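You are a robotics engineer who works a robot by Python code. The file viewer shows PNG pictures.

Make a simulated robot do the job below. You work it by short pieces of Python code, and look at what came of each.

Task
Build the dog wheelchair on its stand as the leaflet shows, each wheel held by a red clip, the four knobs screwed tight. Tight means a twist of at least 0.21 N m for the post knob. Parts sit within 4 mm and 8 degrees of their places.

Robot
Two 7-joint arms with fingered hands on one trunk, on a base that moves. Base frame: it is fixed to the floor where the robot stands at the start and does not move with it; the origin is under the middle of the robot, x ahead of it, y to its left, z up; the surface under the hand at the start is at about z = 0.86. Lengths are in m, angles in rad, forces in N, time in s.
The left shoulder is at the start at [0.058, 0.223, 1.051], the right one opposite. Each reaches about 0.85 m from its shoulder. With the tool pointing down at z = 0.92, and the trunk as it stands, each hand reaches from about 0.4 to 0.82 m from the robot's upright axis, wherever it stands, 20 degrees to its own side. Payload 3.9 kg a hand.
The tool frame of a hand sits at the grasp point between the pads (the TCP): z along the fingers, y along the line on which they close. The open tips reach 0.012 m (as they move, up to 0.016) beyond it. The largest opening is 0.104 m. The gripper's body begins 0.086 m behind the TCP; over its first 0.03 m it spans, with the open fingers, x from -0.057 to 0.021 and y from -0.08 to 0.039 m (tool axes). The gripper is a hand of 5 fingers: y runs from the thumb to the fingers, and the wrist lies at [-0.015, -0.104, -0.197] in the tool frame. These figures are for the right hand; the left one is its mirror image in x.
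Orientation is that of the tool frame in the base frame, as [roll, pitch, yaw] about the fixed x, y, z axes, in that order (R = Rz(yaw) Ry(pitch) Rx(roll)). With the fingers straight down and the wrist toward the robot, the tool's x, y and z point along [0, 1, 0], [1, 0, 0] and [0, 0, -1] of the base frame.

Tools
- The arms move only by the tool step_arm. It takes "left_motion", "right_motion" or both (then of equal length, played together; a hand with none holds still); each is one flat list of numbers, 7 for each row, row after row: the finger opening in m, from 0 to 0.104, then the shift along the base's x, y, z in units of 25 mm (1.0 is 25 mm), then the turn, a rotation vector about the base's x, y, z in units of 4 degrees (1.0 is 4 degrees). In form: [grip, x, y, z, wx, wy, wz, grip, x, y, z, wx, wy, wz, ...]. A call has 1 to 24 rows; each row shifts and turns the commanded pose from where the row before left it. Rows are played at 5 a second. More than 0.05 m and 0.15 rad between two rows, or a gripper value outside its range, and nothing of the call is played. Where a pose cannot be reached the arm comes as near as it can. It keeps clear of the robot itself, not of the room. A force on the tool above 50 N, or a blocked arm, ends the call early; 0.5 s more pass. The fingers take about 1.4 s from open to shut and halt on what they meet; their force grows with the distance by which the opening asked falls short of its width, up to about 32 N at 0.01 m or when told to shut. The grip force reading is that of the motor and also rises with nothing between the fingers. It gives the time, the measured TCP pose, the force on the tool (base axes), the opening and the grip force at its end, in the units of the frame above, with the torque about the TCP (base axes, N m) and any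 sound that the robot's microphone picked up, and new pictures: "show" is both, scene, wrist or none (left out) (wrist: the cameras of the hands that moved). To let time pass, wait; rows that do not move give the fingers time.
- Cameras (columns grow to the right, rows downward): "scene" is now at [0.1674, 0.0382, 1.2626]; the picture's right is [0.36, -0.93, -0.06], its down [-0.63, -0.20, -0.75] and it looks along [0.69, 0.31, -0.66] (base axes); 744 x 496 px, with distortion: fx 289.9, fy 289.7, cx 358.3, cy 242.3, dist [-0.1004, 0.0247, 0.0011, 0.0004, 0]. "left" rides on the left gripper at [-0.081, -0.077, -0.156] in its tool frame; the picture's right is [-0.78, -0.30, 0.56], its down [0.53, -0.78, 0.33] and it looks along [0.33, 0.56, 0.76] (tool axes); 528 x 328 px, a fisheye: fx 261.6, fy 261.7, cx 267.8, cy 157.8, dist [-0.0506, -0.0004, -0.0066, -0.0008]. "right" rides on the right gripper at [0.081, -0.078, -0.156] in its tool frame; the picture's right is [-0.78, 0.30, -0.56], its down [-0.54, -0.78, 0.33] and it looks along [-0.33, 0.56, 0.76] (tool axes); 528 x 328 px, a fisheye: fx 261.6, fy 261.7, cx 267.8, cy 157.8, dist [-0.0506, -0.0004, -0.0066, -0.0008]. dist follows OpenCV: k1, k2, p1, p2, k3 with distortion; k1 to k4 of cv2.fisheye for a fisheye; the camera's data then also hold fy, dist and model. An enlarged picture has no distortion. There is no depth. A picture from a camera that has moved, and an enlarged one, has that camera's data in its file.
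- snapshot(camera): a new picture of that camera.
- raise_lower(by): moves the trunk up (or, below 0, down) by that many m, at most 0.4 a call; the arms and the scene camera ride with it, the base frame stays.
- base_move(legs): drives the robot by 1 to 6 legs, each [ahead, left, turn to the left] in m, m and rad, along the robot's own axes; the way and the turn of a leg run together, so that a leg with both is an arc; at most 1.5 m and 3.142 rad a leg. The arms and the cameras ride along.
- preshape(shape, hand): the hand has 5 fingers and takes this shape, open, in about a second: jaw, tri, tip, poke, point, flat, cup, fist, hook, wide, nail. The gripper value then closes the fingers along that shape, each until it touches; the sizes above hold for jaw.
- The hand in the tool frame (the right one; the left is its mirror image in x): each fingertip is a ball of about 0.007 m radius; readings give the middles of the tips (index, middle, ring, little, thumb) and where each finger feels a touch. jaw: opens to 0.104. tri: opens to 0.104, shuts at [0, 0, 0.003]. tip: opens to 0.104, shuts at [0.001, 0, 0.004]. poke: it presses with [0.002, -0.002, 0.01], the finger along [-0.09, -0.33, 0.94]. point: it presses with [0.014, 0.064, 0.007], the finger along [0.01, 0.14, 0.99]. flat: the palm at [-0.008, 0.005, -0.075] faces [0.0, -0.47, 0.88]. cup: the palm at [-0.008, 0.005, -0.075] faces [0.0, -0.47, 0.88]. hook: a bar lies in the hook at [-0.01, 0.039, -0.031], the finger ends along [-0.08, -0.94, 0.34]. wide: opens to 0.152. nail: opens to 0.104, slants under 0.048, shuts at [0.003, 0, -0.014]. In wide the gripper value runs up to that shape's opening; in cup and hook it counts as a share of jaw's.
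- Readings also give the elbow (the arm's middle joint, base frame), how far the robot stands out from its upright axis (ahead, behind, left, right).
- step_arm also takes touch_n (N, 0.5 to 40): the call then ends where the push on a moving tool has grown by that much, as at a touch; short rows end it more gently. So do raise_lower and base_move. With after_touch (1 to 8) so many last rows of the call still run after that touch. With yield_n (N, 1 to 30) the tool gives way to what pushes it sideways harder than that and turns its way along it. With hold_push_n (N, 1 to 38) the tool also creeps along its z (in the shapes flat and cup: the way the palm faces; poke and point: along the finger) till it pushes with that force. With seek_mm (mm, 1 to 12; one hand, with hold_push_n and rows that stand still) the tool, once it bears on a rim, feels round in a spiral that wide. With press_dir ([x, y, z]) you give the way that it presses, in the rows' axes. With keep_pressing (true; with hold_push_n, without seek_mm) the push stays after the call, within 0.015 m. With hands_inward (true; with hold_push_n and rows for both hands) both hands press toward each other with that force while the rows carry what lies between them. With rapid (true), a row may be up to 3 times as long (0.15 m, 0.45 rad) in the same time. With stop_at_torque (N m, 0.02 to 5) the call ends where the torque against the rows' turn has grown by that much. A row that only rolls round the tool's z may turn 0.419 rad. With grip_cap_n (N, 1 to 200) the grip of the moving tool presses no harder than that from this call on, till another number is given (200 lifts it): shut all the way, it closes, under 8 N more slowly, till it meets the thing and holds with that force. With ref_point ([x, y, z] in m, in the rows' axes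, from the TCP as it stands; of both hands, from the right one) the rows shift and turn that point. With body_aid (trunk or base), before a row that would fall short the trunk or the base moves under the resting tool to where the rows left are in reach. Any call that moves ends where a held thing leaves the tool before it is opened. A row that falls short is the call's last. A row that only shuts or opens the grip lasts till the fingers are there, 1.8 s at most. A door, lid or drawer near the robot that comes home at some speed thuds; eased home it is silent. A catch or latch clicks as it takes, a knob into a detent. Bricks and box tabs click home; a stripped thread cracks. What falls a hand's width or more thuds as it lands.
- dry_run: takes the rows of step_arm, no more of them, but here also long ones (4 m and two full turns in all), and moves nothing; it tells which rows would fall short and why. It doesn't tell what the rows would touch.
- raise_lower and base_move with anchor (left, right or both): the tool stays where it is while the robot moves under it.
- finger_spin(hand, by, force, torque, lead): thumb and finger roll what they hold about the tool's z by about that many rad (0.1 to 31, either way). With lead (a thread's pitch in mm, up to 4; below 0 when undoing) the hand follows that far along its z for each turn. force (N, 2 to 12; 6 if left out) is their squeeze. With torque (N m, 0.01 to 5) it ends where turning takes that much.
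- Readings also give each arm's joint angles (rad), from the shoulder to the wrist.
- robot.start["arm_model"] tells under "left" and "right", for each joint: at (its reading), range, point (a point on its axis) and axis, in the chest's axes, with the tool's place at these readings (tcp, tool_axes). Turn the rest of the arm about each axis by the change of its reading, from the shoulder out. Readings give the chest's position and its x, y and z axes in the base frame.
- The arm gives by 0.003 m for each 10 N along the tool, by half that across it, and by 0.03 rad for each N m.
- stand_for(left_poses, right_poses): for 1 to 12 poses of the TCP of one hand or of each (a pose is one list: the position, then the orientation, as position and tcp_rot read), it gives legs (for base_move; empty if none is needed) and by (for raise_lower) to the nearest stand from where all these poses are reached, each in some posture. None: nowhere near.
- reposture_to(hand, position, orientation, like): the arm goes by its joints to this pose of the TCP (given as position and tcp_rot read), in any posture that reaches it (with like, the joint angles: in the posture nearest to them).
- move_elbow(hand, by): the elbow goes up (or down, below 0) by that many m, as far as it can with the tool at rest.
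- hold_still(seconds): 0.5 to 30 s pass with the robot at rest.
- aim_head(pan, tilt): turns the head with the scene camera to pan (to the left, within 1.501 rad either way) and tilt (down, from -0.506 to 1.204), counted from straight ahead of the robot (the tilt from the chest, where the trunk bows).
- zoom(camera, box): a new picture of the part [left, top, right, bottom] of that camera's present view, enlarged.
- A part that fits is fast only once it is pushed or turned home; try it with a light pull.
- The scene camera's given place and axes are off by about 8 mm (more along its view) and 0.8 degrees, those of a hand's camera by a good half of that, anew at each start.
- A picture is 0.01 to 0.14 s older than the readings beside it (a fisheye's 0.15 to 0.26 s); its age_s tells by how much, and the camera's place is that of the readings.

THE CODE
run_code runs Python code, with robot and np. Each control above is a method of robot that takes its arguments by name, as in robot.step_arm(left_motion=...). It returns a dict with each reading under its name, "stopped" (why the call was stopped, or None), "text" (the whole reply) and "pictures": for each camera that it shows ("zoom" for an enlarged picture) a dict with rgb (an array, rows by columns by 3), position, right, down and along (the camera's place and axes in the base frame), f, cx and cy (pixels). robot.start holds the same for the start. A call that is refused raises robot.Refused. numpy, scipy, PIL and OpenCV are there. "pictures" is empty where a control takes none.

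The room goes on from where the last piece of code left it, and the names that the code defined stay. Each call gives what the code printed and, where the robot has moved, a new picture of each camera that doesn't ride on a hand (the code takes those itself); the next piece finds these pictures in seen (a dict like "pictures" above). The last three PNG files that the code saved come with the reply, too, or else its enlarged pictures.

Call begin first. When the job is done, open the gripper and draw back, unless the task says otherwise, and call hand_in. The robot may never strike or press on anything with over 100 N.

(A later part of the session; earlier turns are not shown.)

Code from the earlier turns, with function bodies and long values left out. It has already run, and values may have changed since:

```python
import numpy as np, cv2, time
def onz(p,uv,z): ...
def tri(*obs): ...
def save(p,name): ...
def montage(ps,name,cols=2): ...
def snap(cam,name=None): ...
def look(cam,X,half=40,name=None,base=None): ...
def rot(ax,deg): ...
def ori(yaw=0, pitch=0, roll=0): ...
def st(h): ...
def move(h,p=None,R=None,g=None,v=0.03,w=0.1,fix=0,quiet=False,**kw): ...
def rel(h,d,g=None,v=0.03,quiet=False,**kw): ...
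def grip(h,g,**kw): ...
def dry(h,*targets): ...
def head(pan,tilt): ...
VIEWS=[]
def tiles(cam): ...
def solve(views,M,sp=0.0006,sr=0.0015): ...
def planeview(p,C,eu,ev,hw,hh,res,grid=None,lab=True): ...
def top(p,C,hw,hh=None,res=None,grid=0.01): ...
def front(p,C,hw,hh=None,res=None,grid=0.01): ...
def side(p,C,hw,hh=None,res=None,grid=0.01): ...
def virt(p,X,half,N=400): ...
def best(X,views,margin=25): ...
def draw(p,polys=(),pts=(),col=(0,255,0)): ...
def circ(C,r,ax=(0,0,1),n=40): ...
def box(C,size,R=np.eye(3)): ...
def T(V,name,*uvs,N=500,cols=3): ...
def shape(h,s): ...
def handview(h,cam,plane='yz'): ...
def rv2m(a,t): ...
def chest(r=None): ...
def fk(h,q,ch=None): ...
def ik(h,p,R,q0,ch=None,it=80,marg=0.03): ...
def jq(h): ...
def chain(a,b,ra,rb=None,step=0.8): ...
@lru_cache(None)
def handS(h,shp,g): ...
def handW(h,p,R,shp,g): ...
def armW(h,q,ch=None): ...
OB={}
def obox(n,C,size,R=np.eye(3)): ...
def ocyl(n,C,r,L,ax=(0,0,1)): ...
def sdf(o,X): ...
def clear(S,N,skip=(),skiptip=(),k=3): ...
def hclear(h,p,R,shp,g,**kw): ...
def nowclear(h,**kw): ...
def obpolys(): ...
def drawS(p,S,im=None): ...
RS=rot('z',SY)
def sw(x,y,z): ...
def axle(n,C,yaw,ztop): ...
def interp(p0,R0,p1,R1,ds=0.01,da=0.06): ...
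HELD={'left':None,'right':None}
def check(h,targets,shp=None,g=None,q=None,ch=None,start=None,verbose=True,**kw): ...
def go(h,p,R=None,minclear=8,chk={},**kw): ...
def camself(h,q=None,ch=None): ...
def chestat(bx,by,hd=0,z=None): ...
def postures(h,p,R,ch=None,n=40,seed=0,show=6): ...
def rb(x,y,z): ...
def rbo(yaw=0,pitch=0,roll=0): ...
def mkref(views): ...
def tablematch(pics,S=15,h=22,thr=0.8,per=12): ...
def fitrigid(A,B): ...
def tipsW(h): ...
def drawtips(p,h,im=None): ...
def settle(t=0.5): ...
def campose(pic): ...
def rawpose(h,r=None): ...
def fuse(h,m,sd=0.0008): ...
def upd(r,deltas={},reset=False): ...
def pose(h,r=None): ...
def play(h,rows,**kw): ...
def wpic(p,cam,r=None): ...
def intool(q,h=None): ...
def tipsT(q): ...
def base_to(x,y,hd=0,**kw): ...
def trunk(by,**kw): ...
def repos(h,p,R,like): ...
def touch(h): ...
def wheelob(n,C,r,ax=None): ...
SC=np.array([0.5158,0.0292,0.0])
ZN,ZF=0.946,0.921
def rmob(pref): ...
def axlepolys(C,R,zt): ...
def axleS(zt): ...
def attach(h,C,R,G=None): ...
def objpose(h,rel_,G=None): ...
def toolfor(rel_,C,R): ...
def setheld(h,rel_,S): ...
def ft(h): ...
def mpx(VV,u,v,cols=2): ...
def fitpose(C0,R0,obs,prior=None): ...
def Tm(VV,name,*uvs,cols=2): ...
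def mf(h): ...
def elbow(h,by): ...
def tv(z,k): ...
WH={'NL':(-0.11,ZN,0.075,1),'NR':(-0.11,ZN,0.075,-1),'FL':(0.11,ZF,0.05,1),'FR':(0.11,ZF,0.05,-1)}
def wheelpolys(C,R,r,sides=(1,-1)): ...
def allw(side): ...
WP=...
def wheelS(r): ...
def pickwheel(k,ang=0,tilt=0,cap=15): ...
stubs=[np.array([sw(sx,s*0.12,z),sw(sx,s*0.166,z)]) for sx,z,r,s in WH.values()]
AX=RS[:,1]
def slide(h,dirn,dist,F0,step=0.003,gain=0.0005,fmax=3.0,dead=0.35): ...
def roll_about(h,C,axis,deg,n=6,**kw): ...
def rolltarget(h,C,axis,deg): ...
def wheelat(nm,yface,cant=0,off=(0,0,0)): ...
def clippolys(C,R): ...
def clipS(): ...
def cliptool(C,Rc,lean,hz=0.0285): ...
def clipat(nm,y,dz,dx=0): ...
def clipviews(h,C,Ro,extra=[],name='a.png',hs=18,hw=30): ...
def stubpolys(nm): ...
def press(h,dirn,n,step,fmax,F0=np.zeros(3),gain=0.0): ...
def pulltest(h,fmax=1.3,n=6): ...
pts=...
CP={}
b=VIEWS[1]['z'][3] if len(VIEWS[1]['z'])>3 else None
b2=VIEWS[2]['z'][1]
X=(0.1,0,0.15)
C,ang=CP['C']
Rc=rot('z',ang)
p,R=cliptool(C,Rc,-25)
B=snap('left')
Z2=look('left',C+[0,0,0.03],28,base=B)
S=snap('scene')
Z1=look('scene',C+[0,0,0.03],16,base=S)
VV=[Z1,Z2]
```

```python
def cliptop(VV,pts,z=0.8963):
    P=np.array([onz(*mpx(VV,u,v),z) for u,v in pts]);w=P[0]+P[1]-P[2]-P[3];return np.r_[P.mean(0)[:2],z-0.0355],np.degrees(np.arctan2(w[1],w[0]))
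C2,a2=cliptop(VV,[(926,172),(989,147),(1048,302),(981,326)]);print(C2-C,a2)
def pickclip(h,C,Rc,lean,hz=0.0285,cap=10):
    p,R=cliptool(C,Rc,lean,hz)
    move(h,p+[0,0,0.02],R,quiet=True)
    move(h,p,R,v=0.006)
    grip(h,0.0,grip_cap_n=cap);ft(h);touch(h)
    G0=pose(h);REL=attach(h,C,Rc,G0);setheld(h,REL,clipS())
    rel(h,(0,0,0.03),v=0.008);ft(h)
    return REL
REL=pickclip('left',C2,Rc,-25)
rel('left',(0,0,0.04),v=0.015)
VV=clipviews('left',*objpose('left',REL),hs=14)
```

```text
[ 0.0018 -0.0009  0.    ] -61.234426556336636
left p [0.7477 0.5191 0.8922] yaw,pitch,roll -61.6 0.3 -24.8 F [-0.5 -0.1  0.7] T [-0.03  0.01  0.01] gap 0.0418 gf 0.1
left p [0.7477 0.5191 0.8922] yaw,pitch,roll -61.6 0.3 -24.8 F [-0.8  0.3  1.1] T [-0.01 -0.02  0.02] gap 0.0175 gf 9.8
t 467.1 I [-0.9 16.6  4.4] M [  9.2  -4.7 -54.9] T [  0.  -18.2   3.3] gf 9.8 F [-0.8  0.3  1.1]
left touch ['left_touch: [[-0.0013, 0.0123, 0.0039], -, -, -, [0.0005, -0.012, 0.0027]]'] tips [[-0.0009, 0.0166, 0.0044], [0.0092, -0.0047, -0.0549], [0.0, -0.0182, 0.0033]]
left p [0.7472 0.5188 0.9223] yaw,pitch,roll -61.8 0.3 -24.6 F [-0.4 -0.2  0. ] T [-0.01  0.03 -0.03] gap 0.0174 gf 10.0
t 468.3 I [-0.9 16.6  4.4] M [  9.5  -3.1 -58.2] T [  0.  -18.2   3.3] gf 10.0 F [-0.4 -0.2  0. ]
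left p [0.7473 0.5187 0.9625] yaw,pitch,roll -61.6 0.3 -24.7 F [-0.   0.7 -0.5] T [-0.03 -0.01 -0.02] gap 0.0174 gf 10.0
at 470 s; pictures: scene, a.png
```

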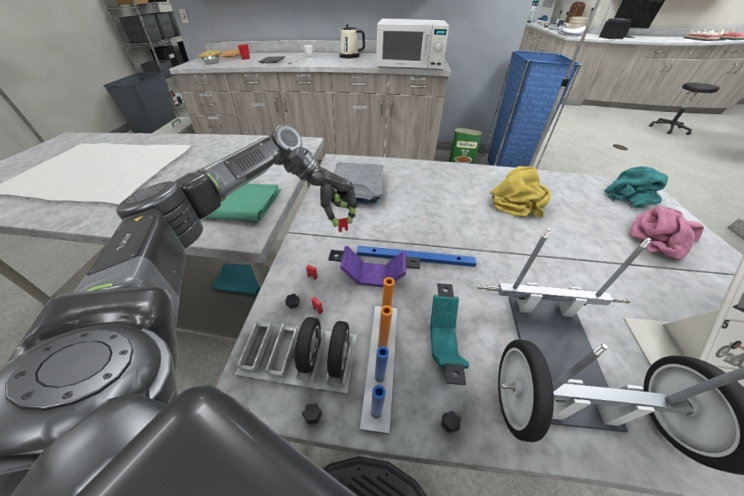

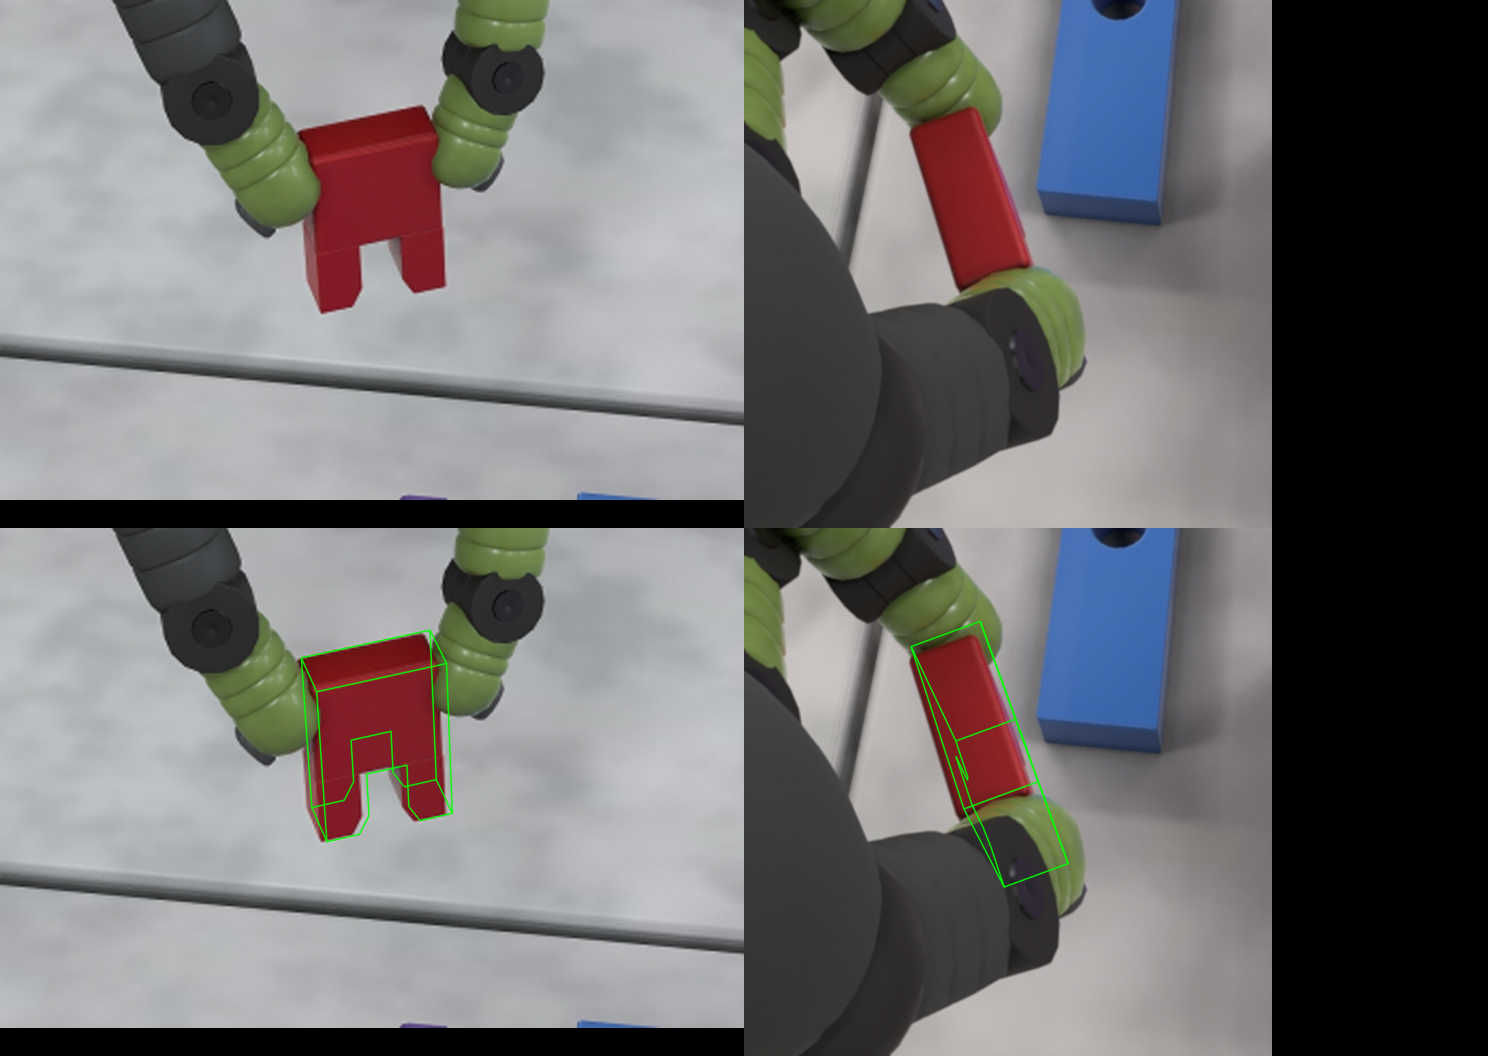

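```python
C,Ro=objpose('left',REL);REL=attach('left',C+Ro@np.array([-0.0013,0.0007,0]),Ro)
go('left',(0.68,0.52,1.13),None)
base_to(-0.08,0.37,-22)
go('left',(0.40,0.42,1.13),ori(-20,0,-24))
base_to(-0.09,0.14,0,turnfirst=True);st('left')
p,R=toolfor(REL,clipat('NL',0.195,0.07,-0.02),RS)
go('left',p,R)
p,R=toolfor(REL,clipat('NL',0.158,0.03),RS)
go('left',p,R,v=0.01,minclear=3)
S=head(0.1,0.8)
VV=clipviews('left',*objpose('left',REL),stubpolys('NL'))
```

```text
left p [0.6801 0.5202 1.13  ] yaw,pitch,roll -61.6 0.3 -24.7 F [ 0.  -0.2 -0.3] T [-0.   -0.01 -0.01] gap 0.0174 gf 10.2
base [-0.0857  0.3709] -22.3 None
left p [0.3994 0.4206 1.1314] yaw,pitch,roll -20.0 0.0 -24.1 F [-0.1  0.3 -0.2] T [0.   0.   0.02] gap 0.0174 gf 10.3
base [-0.0921  0.1453] 0.2 None
left p [0.3393 0.3697 1.1312] yaw,pitch,roll 2.5 -0.0 -23.9 F [-0.5  0.2  0.3] T [ 0.02 -0.01  0.03] gap 0.0174 gf 10.2
left p [0.3833 0.2227 1.0368] yaw,pitch,roll 1.8 0.2 -24.9 F [ 0.3  0.1 -0.3] T [-0.   -0.01 -0.01] gap 0.0174 gf 9.8
left p [0.4033 0.1846 0.9963] yaw,pitch,roll 1.4 0.5 -24.6 F [-0.7 -0.9 -0.9] T [0.03 0.02 0.02] gap 0.0174 gf 10.1
at 485 s; pictures: scene, a.png
```

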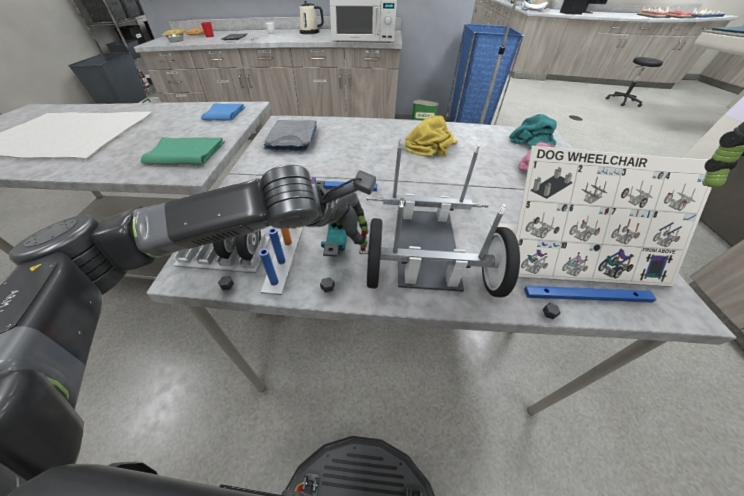

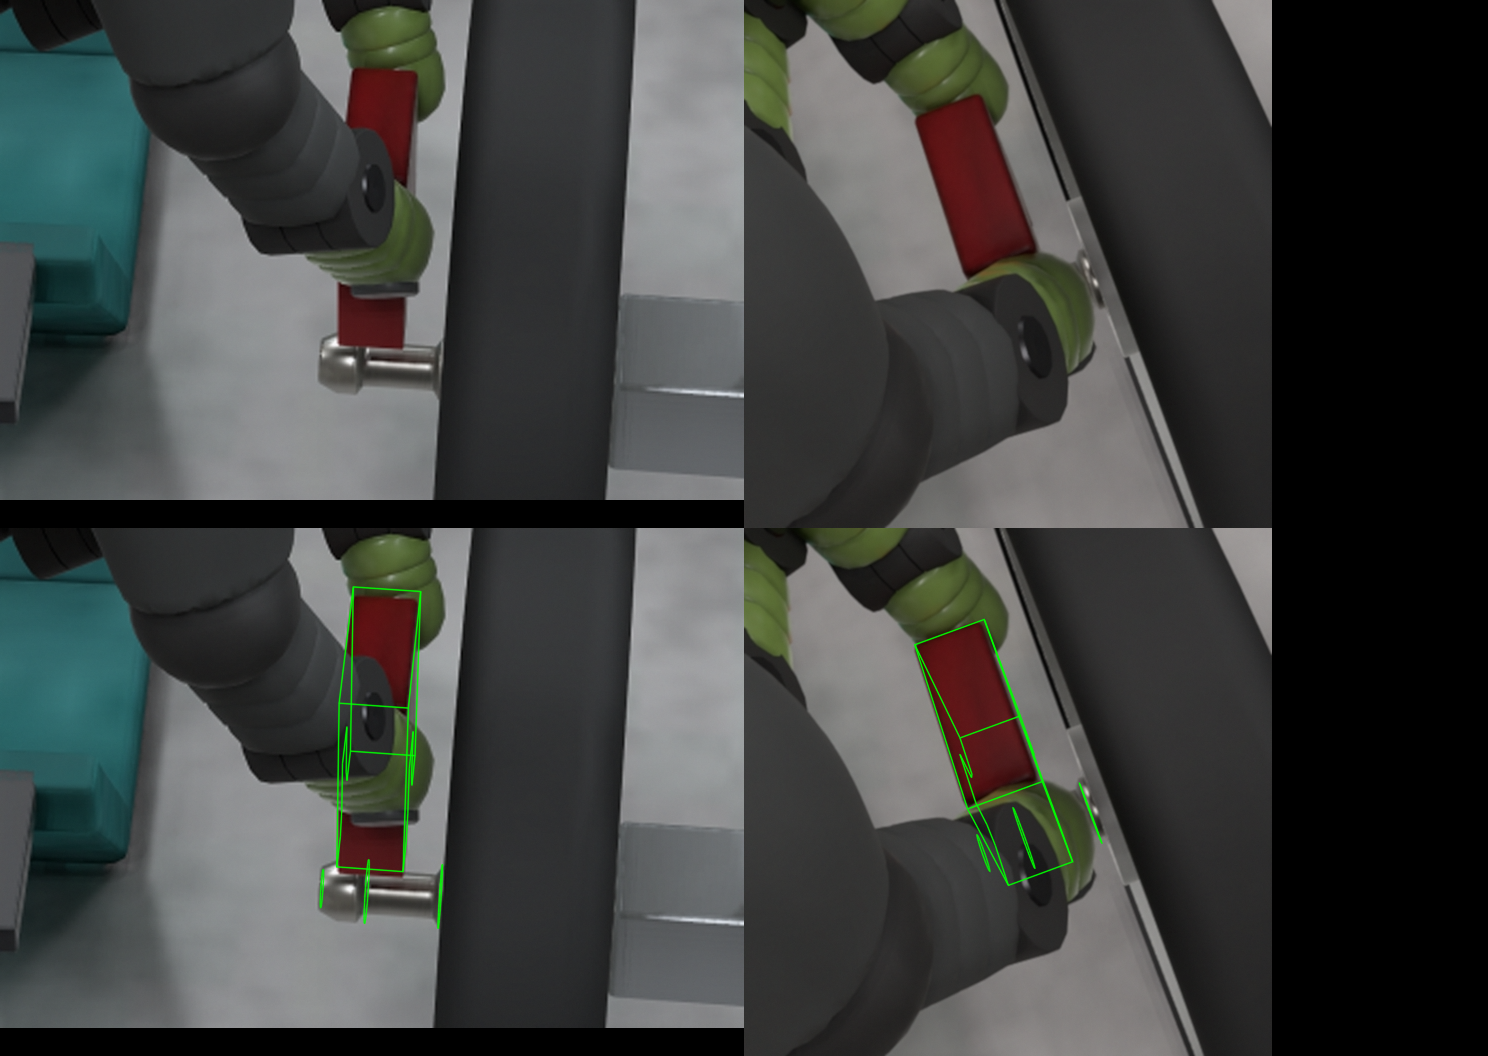

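```python
move('left',*toolfor(REL,clipat('NL',0.157,0.0185,0.0002),RS),v=0.005,quiet=True)
move('left',*toolfor(REL,clipat('NL',0.1535,0.0185,0.0002),RS),v=0.002);settle(0.8)
press('left',(0,0,-1),12,0.002,3.5)
VV=clipviews('left',*objpose('left',REL),stubpolys('NL'));ft('left')
```

```text
left p [0.4036 0.1812 0.9853] yaw,pitch,roll 1.8 0.0 -24.8 F [-0.   0.2 -0.2] T [0.01 0.01 0.  ] gap 0.0175 gf 10.0
  2.0 mm F [ 0.2 -0.3 -0. ] z 0.9842
  4.0 mm F [-0.1  0.1 -0.4] z 0.9814
  6.0 mm F [0.2 0.  0.2] z 0.9788
  8.0 mm F [0.3 0.1 0. ] z 0.9786
  10.0 mm F [-0.1 -0.3  0. ] z 0.9753
  12.0 mm F [-0.5 -0.5  0.2] z 0.9732
  14.0 mm F [-0.2 -0.1  0.1] z 0.9716
  16.0 mm F [ 0.3 -0.2 -0.1] z 0.9691
  18.0 mm F [ 0.  -0.6  0.9] z 0.9684
  > heard: snap
  20.0 mm F [ 0.2 -1.6  3. ] z 0.9654
  22.0 mm F [-0.3 -1.7  3.8] z 0.9644
t 499.1 I [ 0.  16.1  4. ] M [  9.5  -3.1 -58.2] T [ -0.2 -18.2   2.4] gf 10.2 F [-1.4 -1.3  3.6]
at 499 s; pictures: scene, a.png
```

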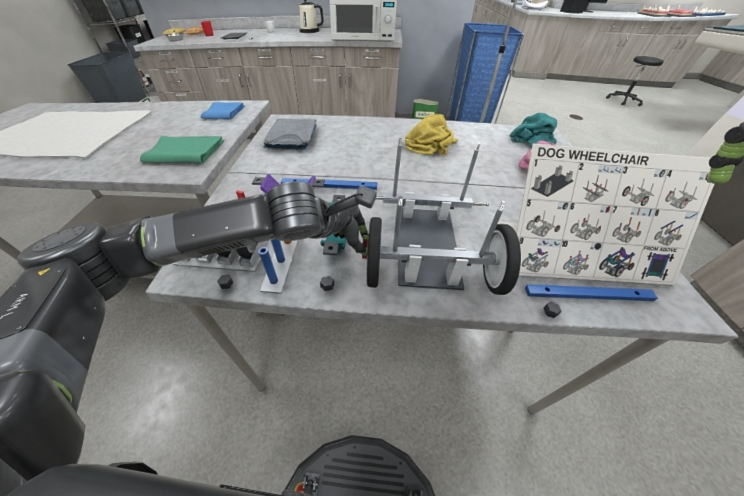

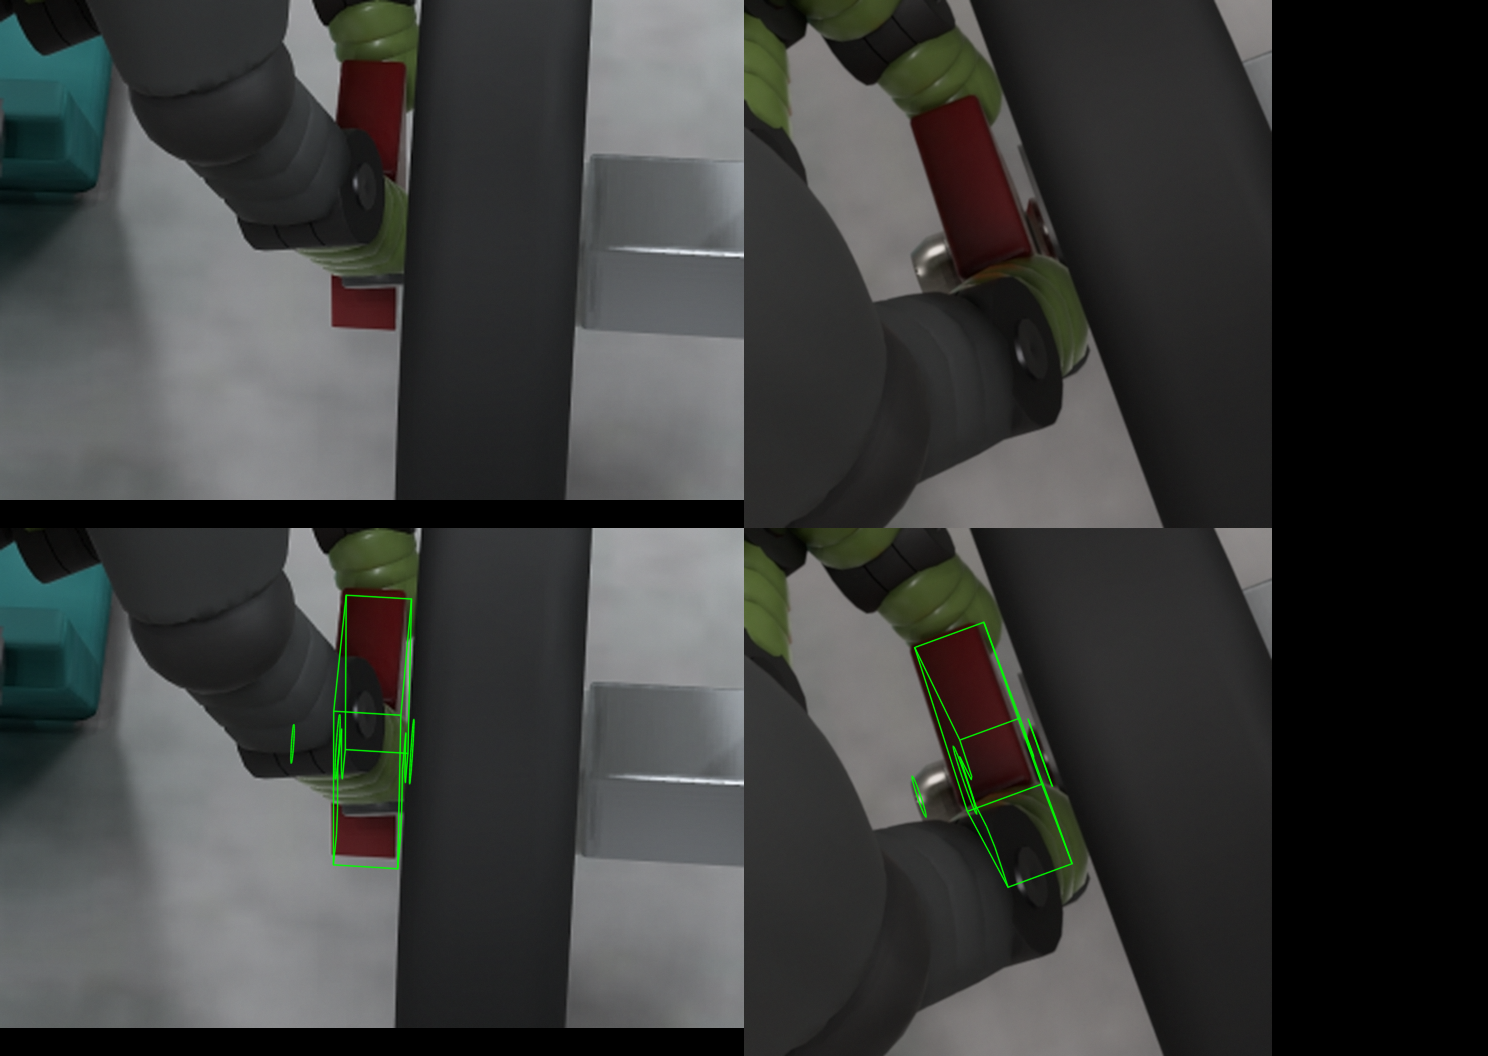

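```python
print('holds',pulltest('left'))
grip('left',0.04);HELD['left']=None
obox('clipNL',sw(-0.11,0.1532,ZN+0.0072),(0.024,0.01,0.0355),RS)
rel('left',AX*0.02+[0,0,0.025],v=0.01)
go('left',(0.38,0.26,1.12),ori(-20,0,-10))
settle();C=clipat('NL',0.1532,0);Z1=look('scene',C+[0,0,0.015],18)
shape('left','tri');grip('left',0.038)
base_to(-0.05,0.44,-20)
go('left',(0.44,0.5235,1.05),ori(-88.7));print(jq('left'))
S=head(0.4,0.75);settle();S=snap('scene');Z3=look('scene',(0.44,0.5,0.92),32,base=S);B=snap('left');Z2=look('left',(0.44,0.51,0.93),50,base=B)
montage([draw(Z1,clippolys(C,RS)),B]+[draw(z,wheelpolys(WP['S2'][0],RS,0.05,(s,))+wheelpolys(WP['S1'][0],RS,0.05,(s,))) for z,s in((Z3,-1),(Z2,1))],'a.png')
for nm in('FL','FR'):
    sx,z,r,s=WH[nm]
    for ang,tilt in((0,0),(0,15),(10,25),(12,35),(20,35),(30,30)):
        R=RS@rot('y',tilt)@ori(-90)
        print(nm,ang,tilt,[hclear('left',sw(sx,s*yy,z)+RS@rot('y',ang)@np.array([0,0,r-0.01])-R@np.array([0,0,0.003]),R,'tri',g,k=1)[0] for yy,g in((0.19,0.02),(0.165,0.02),(0.147,0.02),(0.133,0.02),(0.133,0.036))])
```

```text
pull 1 [-0.4 -1.6  3.9]
  pull 2 [-0.1 -1.2  3.1]
  pull 3 [ 0.3 -2.2  2. ]
  pull 4 [ 0.2 -3.2  0.9]
  pull 5 [ 0.5 -4.  -0.6]
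  pull 6 [ 0.1 -4.  -1.6]
holds True
left p [0.4036 0.1809 0.9687] yaw,pitch,roll 1.7 0.2 -25.0 F [ 0.4 -0.7  0.1] T [0.   0.   0.01] gap 0.0402 gf 0.0
left p [0.4037 0.2011 0.9935] yaw,pitch,roll 1.6 0.3 -25.0 F [1.  0.3 0. ] T [-0.   -0.01 -0.02] gap 0.0402 gf 0.0
left p [0.3789 0.2603 1.1205] yaw,pitch,roll -19.9 0.1 -10.1 F [-0.1  0.5  0.3] T [-0.01 -0.01 -0.01] gap 0.0403 gf 0.0
left p [0.3782 0.2605 1.121 ] yaw,pitch,roll -20.3 0.2 -10.1 F [-0.2 -0.1  0.1] T [-0.01  0.    0.02] gap 0.0372 gf 0.0
base [-0.0459  0.4357] -20.7 None
left p [0.4394 0.5233 1.0497] yaw,pitch,roll -88.7 0.0 0.1 F [ 0.  -0.9  0.1] T [-0.    0.02  0.02] gap 0.0365 gf 0.0
[ 1.332  1.19  -1.117  1.873  1.869 -1.239 -0.546]
FL 0 0 [(29, 'A2stubL', 'tipF'), (25, 'A2postL', 'finger'), (7, 'A2postL', 'finger'), (-4, 'A2postL', 'finger'), (-5, 'A2postL', 'finger')]
FL 0 15 [(26, 'A2stubL', 'tipF'), (24, 'A2postL', 'finger'), (6, 'A2postL', 'finger'), (-8, 'A2postL', 'finger'), (-13, 'A2postL', 'finger')]
FL 10 25 [(26, 'A2stubL', 'tipF'), (25, 'A2postL', 'finger'), (8, 'A2postL', 'finger'), (-2, 'A2postL', 'finger'), (-5, 'A2postL', 'finger')]
FL 12 35 [(25, 'A2stubL', 'tipF'), (24, 'A2stubL', 'tipF'), (13, 'A2postL', 'finger'), (3, 'A2postL', 'finger'), (-2, 'A2postL', 'finger')]
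FL 20 35 [(26, 'A2stubL', 'tipF'), (26, 'A2stubL', 'tipF'), (16, 'A2postL', 'finger'), (7, 'A2postL', 'finger'), (2, 'A2postL', 'tipF')]
FL 30 30 [(29, 'A2stubL', 'tipF'), (28, 'A2stubL', 'tipF'), (19, 'A2postL', 'finger'), (10, 'A2postL', 'finger'), (6, 'A2postL', 'tipF')]
FR 0 0 [(-3, 'A2postR', 'flange'), (-22, 'A2postR', 'flange'), (-26, 'A2postR', 'flange'), (-26, 'A2postR', 'palm'), (-26, 'A2postR', 'palm')]
FR 0 15 [(20, 'A2postR', 'flange'), (9, 'A2postR', 'flange'), (3, 'A2postR', 'palm'), (-5, 'A2postR', 'thumb'), (-7, 'A2postR', 'thumb')]
FR 10 25 [(28, 'A2stubR', 'tipT'), (27, 'A2stubR', 'tipT'), (16, 'A2postR', 'thumb'), (7, 'A2postR', 'thumb'), (2, 'A2postR', 'thumb')]
FR 12 35 [(28, 'A2stubR', 'tipT'), (27, 'A2stubR', 'tipT'), (21, 'A2postR', 'thumb'), (9, 'A2postR', 'thumb'), (5, 'A2postR', 'thumb')]
FR 20 35 [(28, 'A2stubR', 'tipT'), (27, 'A2stubR', 'tipT'), (22, 'A2bar', 'tipT'), (13, 'A2postR', 'thumb'), (10, 'A2postR', 'tipT')]
FR 30 30 [(28, 'A2stubR', 'tipT'), (27, 'A2stubR', 'tipT'), (21, 'A2bar', 'tipT'), (18, 'A2postR', 'thumb'), (14, 'A2postR', 'tipT')]
at 521 s; pictures: scene, a.png
```

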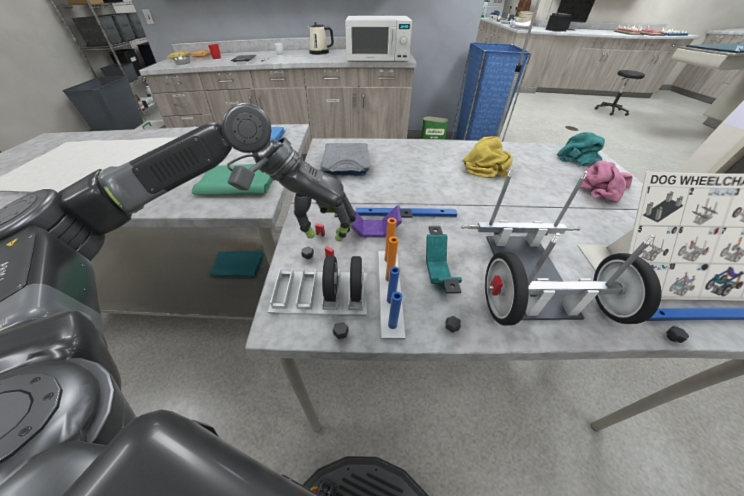

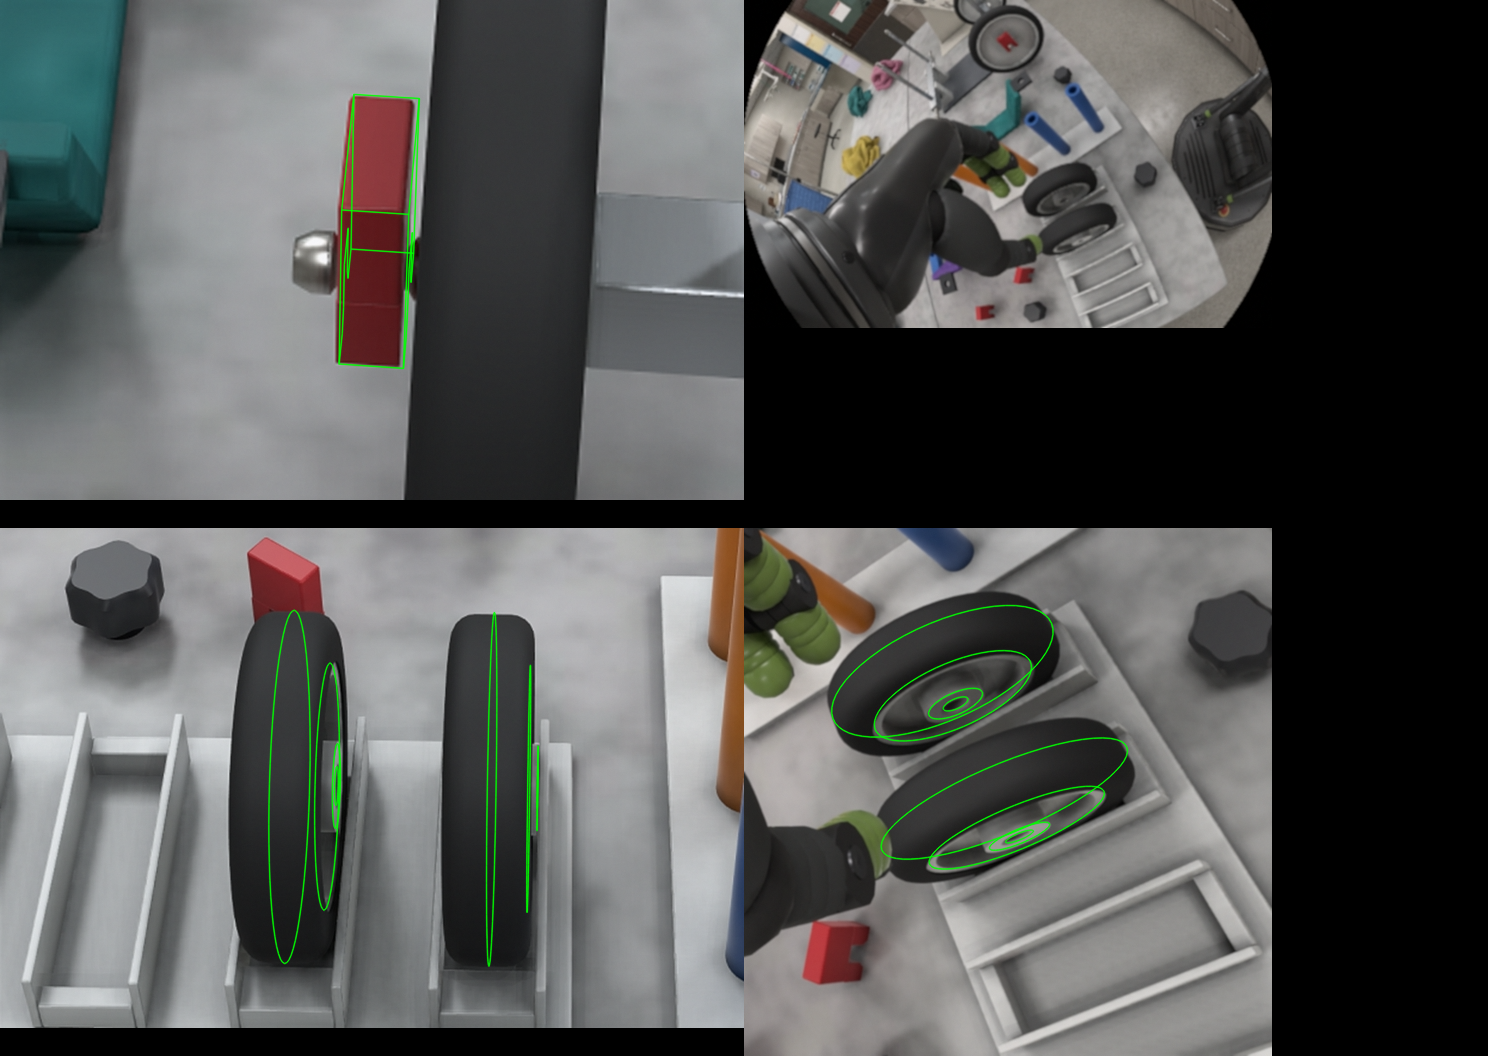

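```python
WP['S2']=((0.440,0.524,0.915),0.05);WP['S1']=((0.4415,0.4665,0.915),0.05)
REL=pickwheel('S2')
go('left',(0.46,0.53,1.22),None,v=0.025,minclear=1)
base_to(0.09,0.1,-20);st('left');st('right')
go('left',*toolfor(REL,sw(0.11,0.187,ZF+0.2),RS),v=0.02)
go('left',*toolfor(REL,sw(0.11,0.187,ZF+0.02),RS),v=0.02,minclear=5);print(nowclear('left'),jq('left'))
S=head(0.5,0.75)
def wheelviews(nm,side):
    sx,z,r,s=WH[nm];settle(0.8);B=snap('left');S=snap('scene');C,Ro=objpose('left',REL)
    Z1=look('scene',C,32,base=S);Z2=look('left',C,55,base=B);Z3=look('scene',C+[0,-0.02*s,-0.005],16,base=S);Z4=look('left',C+[0,0.015,-0.005],28,base=B)
    VV=[Z1,Z2,Z3,Z4];montage([draw(z_,wheelpolys(C,Ro,r,(sd,))+stubs) for z_,sd in zip(VV,(side,1,side,1))],'a.png');print(mf('left'));return VV
VV=wheelviews('FL',-1)
```

```text
clear [(4, 'whS1', 'finger'), (78, 'tubeB2', 'finger'), (81, 'tubeO1', 'finger')]
left p [0.44   0.5236 1.0091] yaw,pitch,roll -88.7 0.0 0.0 F [ 0.3  0.2 -0.8] T [ 0.01 -0.    0.03] gap 0.0355 gf 0.0
left p [0.4399 0.5239 0.9582] yaw,pitch,roll -88.7 -0.0 -0.1 F [0.3 0.2 0.7] T [-0.03 -0.02  0.01] gap 0.0355 gf 0.1
left p [0.4399 0.5238 0.9581] yaw,pitch,roll -88.7 -0.0 -0.1 F [-0.2 -0.5 -0.2] T [0.01 0.02 0.02] gap 0.0185 gf 14.7
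t 525.9 I [-8.8 16.1  4.7] M [ 9.5 16.5  3.9] T [ -0.4 -18.2   3.2] gf 14.7 F [-0.2 -0.5 -0.2]
left touch ['left_touch: [[-0.0092, 0.0111, 0.0031], [0.0082, 0.011, 0.0035], -, -, [0.0, -0.0128, 0.0036]]'] tips [[-0.0088, 0.0161, 0.0047], [0.0095, 0.0165, 0.0039], [-0.0004, -0.0182, 0.0032]]
left p [0.4401 0.524  0.9929] yaw,pitch,roll -88.7 -0.0 -0.1 F [ 0.8  0.1 -0.8] T [ 0.    0.   -0.01] gap 0.0184 gf 15.1
t 527.3 I [-8.8 16.1  4.7] M [ 9.5 16.5  3.9] T [ -0.4 -18.2   3.2] gf 15.1 F [ 0.8  0.1 -0.8]
left p [0.4599 0.5301 1.22  ] yaw,pitch,roll -88.7 -0.0 -0.2 F [-0.   0.2 -1.2] T [-0.03  0.02  0.01] gap 0.0183 gf 14.7
base [0.0858 0.0948] -20.2 None
left p [0.5884 0.1938 1.2211] yaw,pitch,roll -88.2 -0.0 -0.1 F [ 0.1  0.1 -1.4] T [-0.03  0.01 -0.01] gap 0.0183 gf 15.1
right p [ 0.2747 -0.3369  1.2626] yaw,pitch,roll -9.8 0.1 0.2 F [ 0.1 -0.5 -0.2] T [ 0.01 -0.04 -0.03] gap 0.04 gf 0.0
left p [0.6223 0.2198 1.1629] yaw,pitch,roll -88.7 0.0 -0.2 F [ 0.   0.  -0.6] T [0.01 0.02 0.  ] gap 0.0183 gf 14.8
left p [0.6213 0.2191 0.9836] yaw,pitch,roll -88.7 -0.0 0.2 F [-0.8  0.3 -0.8] T [-0.01 -0.04  0.  ] gap 0.0185 gf 14.8
([(47, 'A2postL', 'finger'), (47, 'A2stubL', 'tipF'), (53, 'tealtabs', 'tipT')], [(136, 'tubeO2', 'fore'), (138, 'tubeO1', 'elbow'), (145, 'whS1', 'upper')]) [ 1.237  1.162 -1.164  1.648  1.888 -1.189 -0.815]
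[-0.17 -0.04 -1.1 ]
at 538 s; pictures: scene, a.png
```

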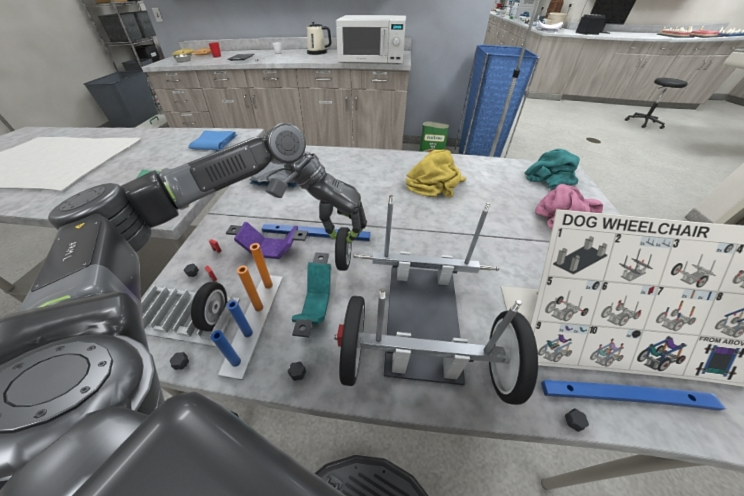

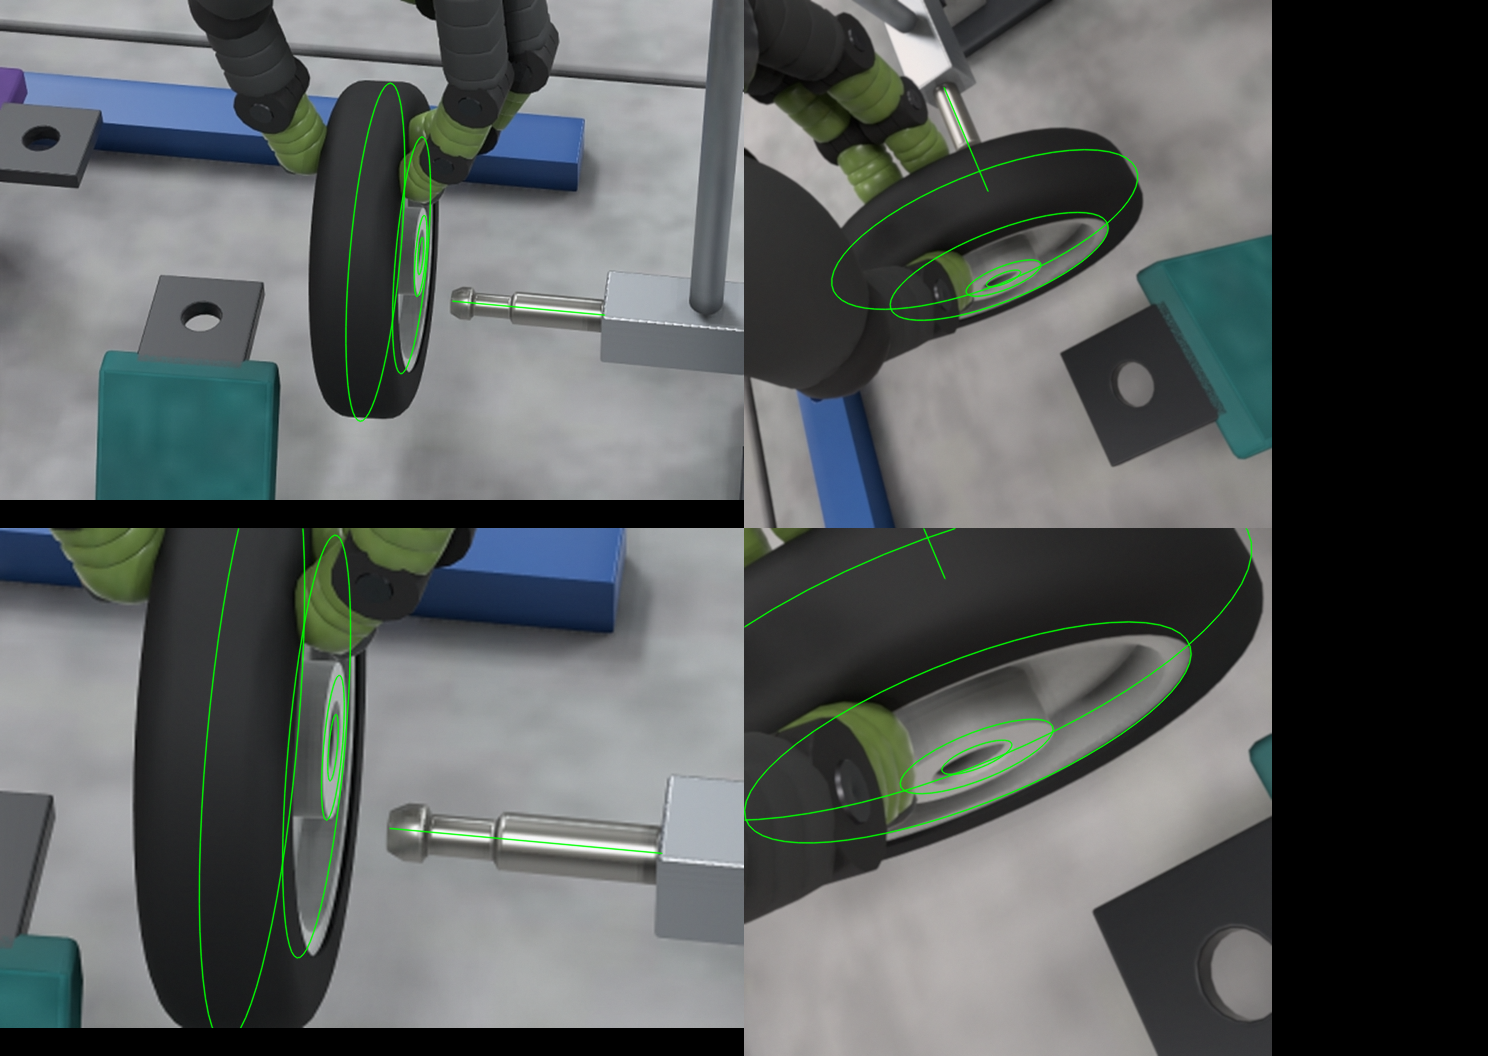

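```python
C,Ro=objpose('left',REL);REL=attach('left',C+[0.0004,0,0.0006],Ro);F0=np.array([0,0,-1.1])
move('left',*toolfor(REL,*wheelat('FL',0.170)),v=0.006);settle(0.8)
Z3=look('scene',sw(0.11,0.165,ZF),16)
slide('left',-AX,0.012,F0,step=0.002)
Za=look('scene',sw(0.11,0.16,ZF+0.01),30);C,Ro=objpose('left',REL);print(RS.T@(C-SC))
montage([draw(Z3,[np.array([sw(0.11,0.12,ZF),sw(0.11,0.175,ZF)])]),draw(Za,wheelpolys(C,Ro,0.05,(-1,)))],'a.png')
```

```text
left p [0.6212 0.2142 0.9637] yaw,pitch,roll -88.8 -0.0 -0.2 F [ 0.2  0.5 -0.3] T [ 0.01 -0.02  0.  ] gap 0.017 gf 15.3
  2.0 mm dF [0.1 0.2 0. ] corr [0. 0. 0.]
  4.0 mm dF [-0.2 -0.2  0.1] corr [0. 0. 0.]
  6.0 mm dF [-0.   0.2 -0.6] corr [0. 0. 0.]
  8.0 mm dF [ 0.2  0.3 -0.4] corr [ 0.   0.  -0.3]
  10.0 mm dF [ 0.  -0.1 -0.7] corr [ 0.   0.  -0.5]
  12.0 mm dF [ 0.2  0.2 -0. ] corr [ 0.   0.  -0.9]
[0.1103 0.1699 0.9211]
at 547 s; pictures: scene, a.png
```

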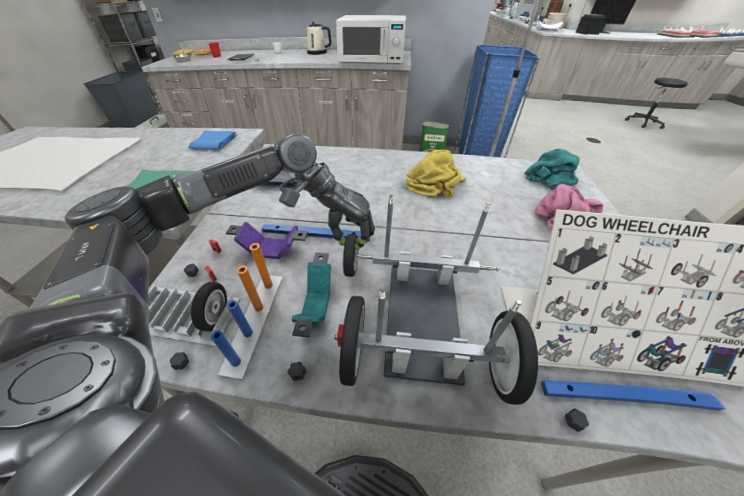

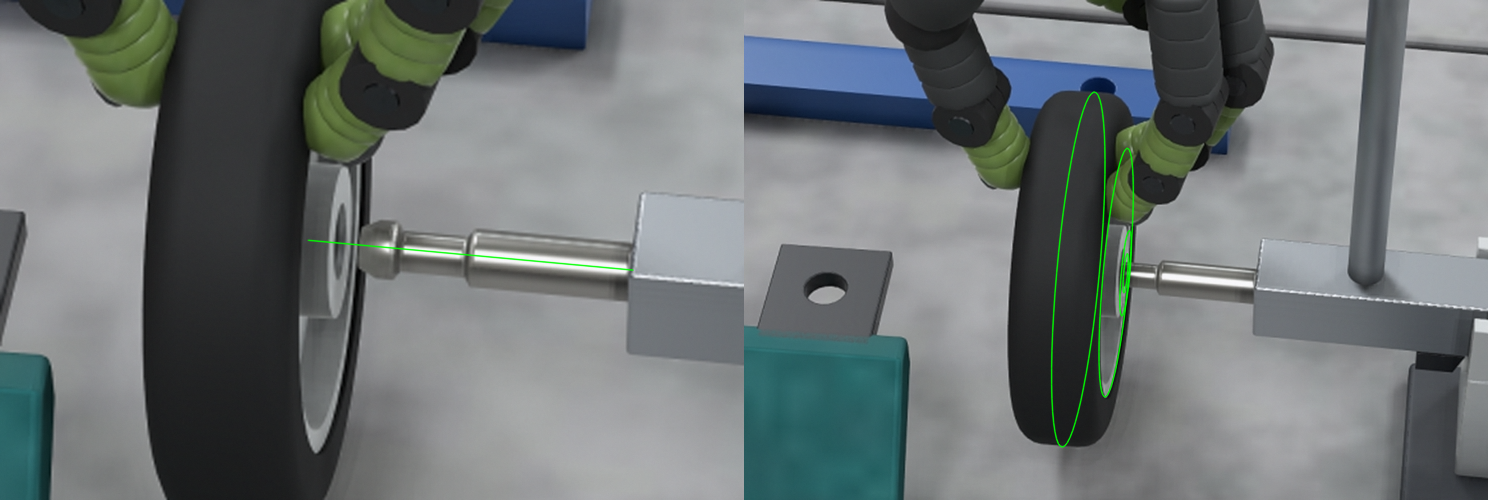

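```python
slide('left',-AX,0.022,F0);print(nowclear('left'))
C=objpose('left',REL)[0];HELD['left']=None
p,R=rolltarget('left',C,AX,35);w=check('left',[(p,R),(p-AX*0.016,R)],g=0.02);t=dry('left',(p,R),(p-AX*0.016,R));print(t.split('\n')[0])
assert w>2 and t.startswith('every')
roll_about('left',C,AX,35,n=12);settle(0.8);print(mf('left'))
slide('left',-AX,0.017,F0,fmax=2.0)
Za=look('scene',sw(0.11,0.14,ZF),22);print(RS.T@(objpose('left',REL)[0]-SC))
save(draw(Za,wheelpolys(sw(0.11,0.133,ZF),RS,0.05,(-1,))),'a.png')
```

```text
3.0 mm dF [ 0.3  0.2 -0.3] corr [0. 0. 0.]
  6.0 mm dF [-0.1  0.2 -0.2] corr [0. 0. 0.]
  9.0 mm dF [-0.1 -0.1 -0.4] corr [0. 0. 0.]
  12.0 mm dF [0.2 0.2 0.2] corr [ 0.   0.  -0.2]
  15.0 mm dF [-0.3  0.1  0.3] corr [ 0.   0.  -0.2]
  18.0 mm dF [-0.1  0.2 -0.3] corr [ 0.   0.  -0.2]
  21.0 mm dF [-0.3 -0.2 -0.1] corr [ 0.   0.  -0.2]
  22.0 mm dF [-0.2  0.1 -0.1] corr [ 0.   0.  -0.2]
([(8, 'A2postL', 'finger'), (24, 'A2bar', 'tipF'), (27, 'A2stubL', 'tipT')], [(114, 'tubeO1', 'elbow'), (116, 'tubeO2', 'fore'), (126, 'whS1', 'upper')])
 to [0.647 0.18  0.956] ik True hand (6, 'A2postL', 'finger') arm (80, 'tubeO1', 'upper')  cam 6 q [ 1.3   0.66 -1.21  0.74  2.13 -1.71 -0.9 ]
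 to [0.647 0.164 0.956] ik True hand (12, 'A2postL', 'tipF') arm (79, 'tubeO1', 'upper')  cam 7 q [ 1.3   0.63 -1.21  0.73  2.12 -1.7  -0.89]
every row is in reach
left p [0.6468 0.1794 0.9561] yaw,pitch,roll -88.9 0.1 -35.1 F [ 0.7  0.2 -1.4] T [0.01 0.01 0.01] gap 0.0187 gf 14.8
[ 0.57 -0.49 -0.46]
  3.0 mm dF [ 0.2 -0.1  0.2] corr [0.3 0.  0.3]
  6.0 mm dF [-0.5  0.3 -0.1] corr [0.3 0.  0.3]
  9.0 mm dF [-0.2  0.3  0.5] corr [0.  0.  0.3]
  12.0 mm dF [-0.1  0.  -0. ] corr [0.  0.  0.6]
  15.0 mm dF [-0.2  0.8  0.2] corr [0.  0.  0.6]
  16.0 mm dF [0.2 1.2 0.7] corr [0.  0.  0.6]
  17.0 mm dF [-0.4  1.9  0.1] corr [0.  0.  0.9]
[0.1101 0.1304 0.9222]
at 567 s; pictures: scene, a.png
```

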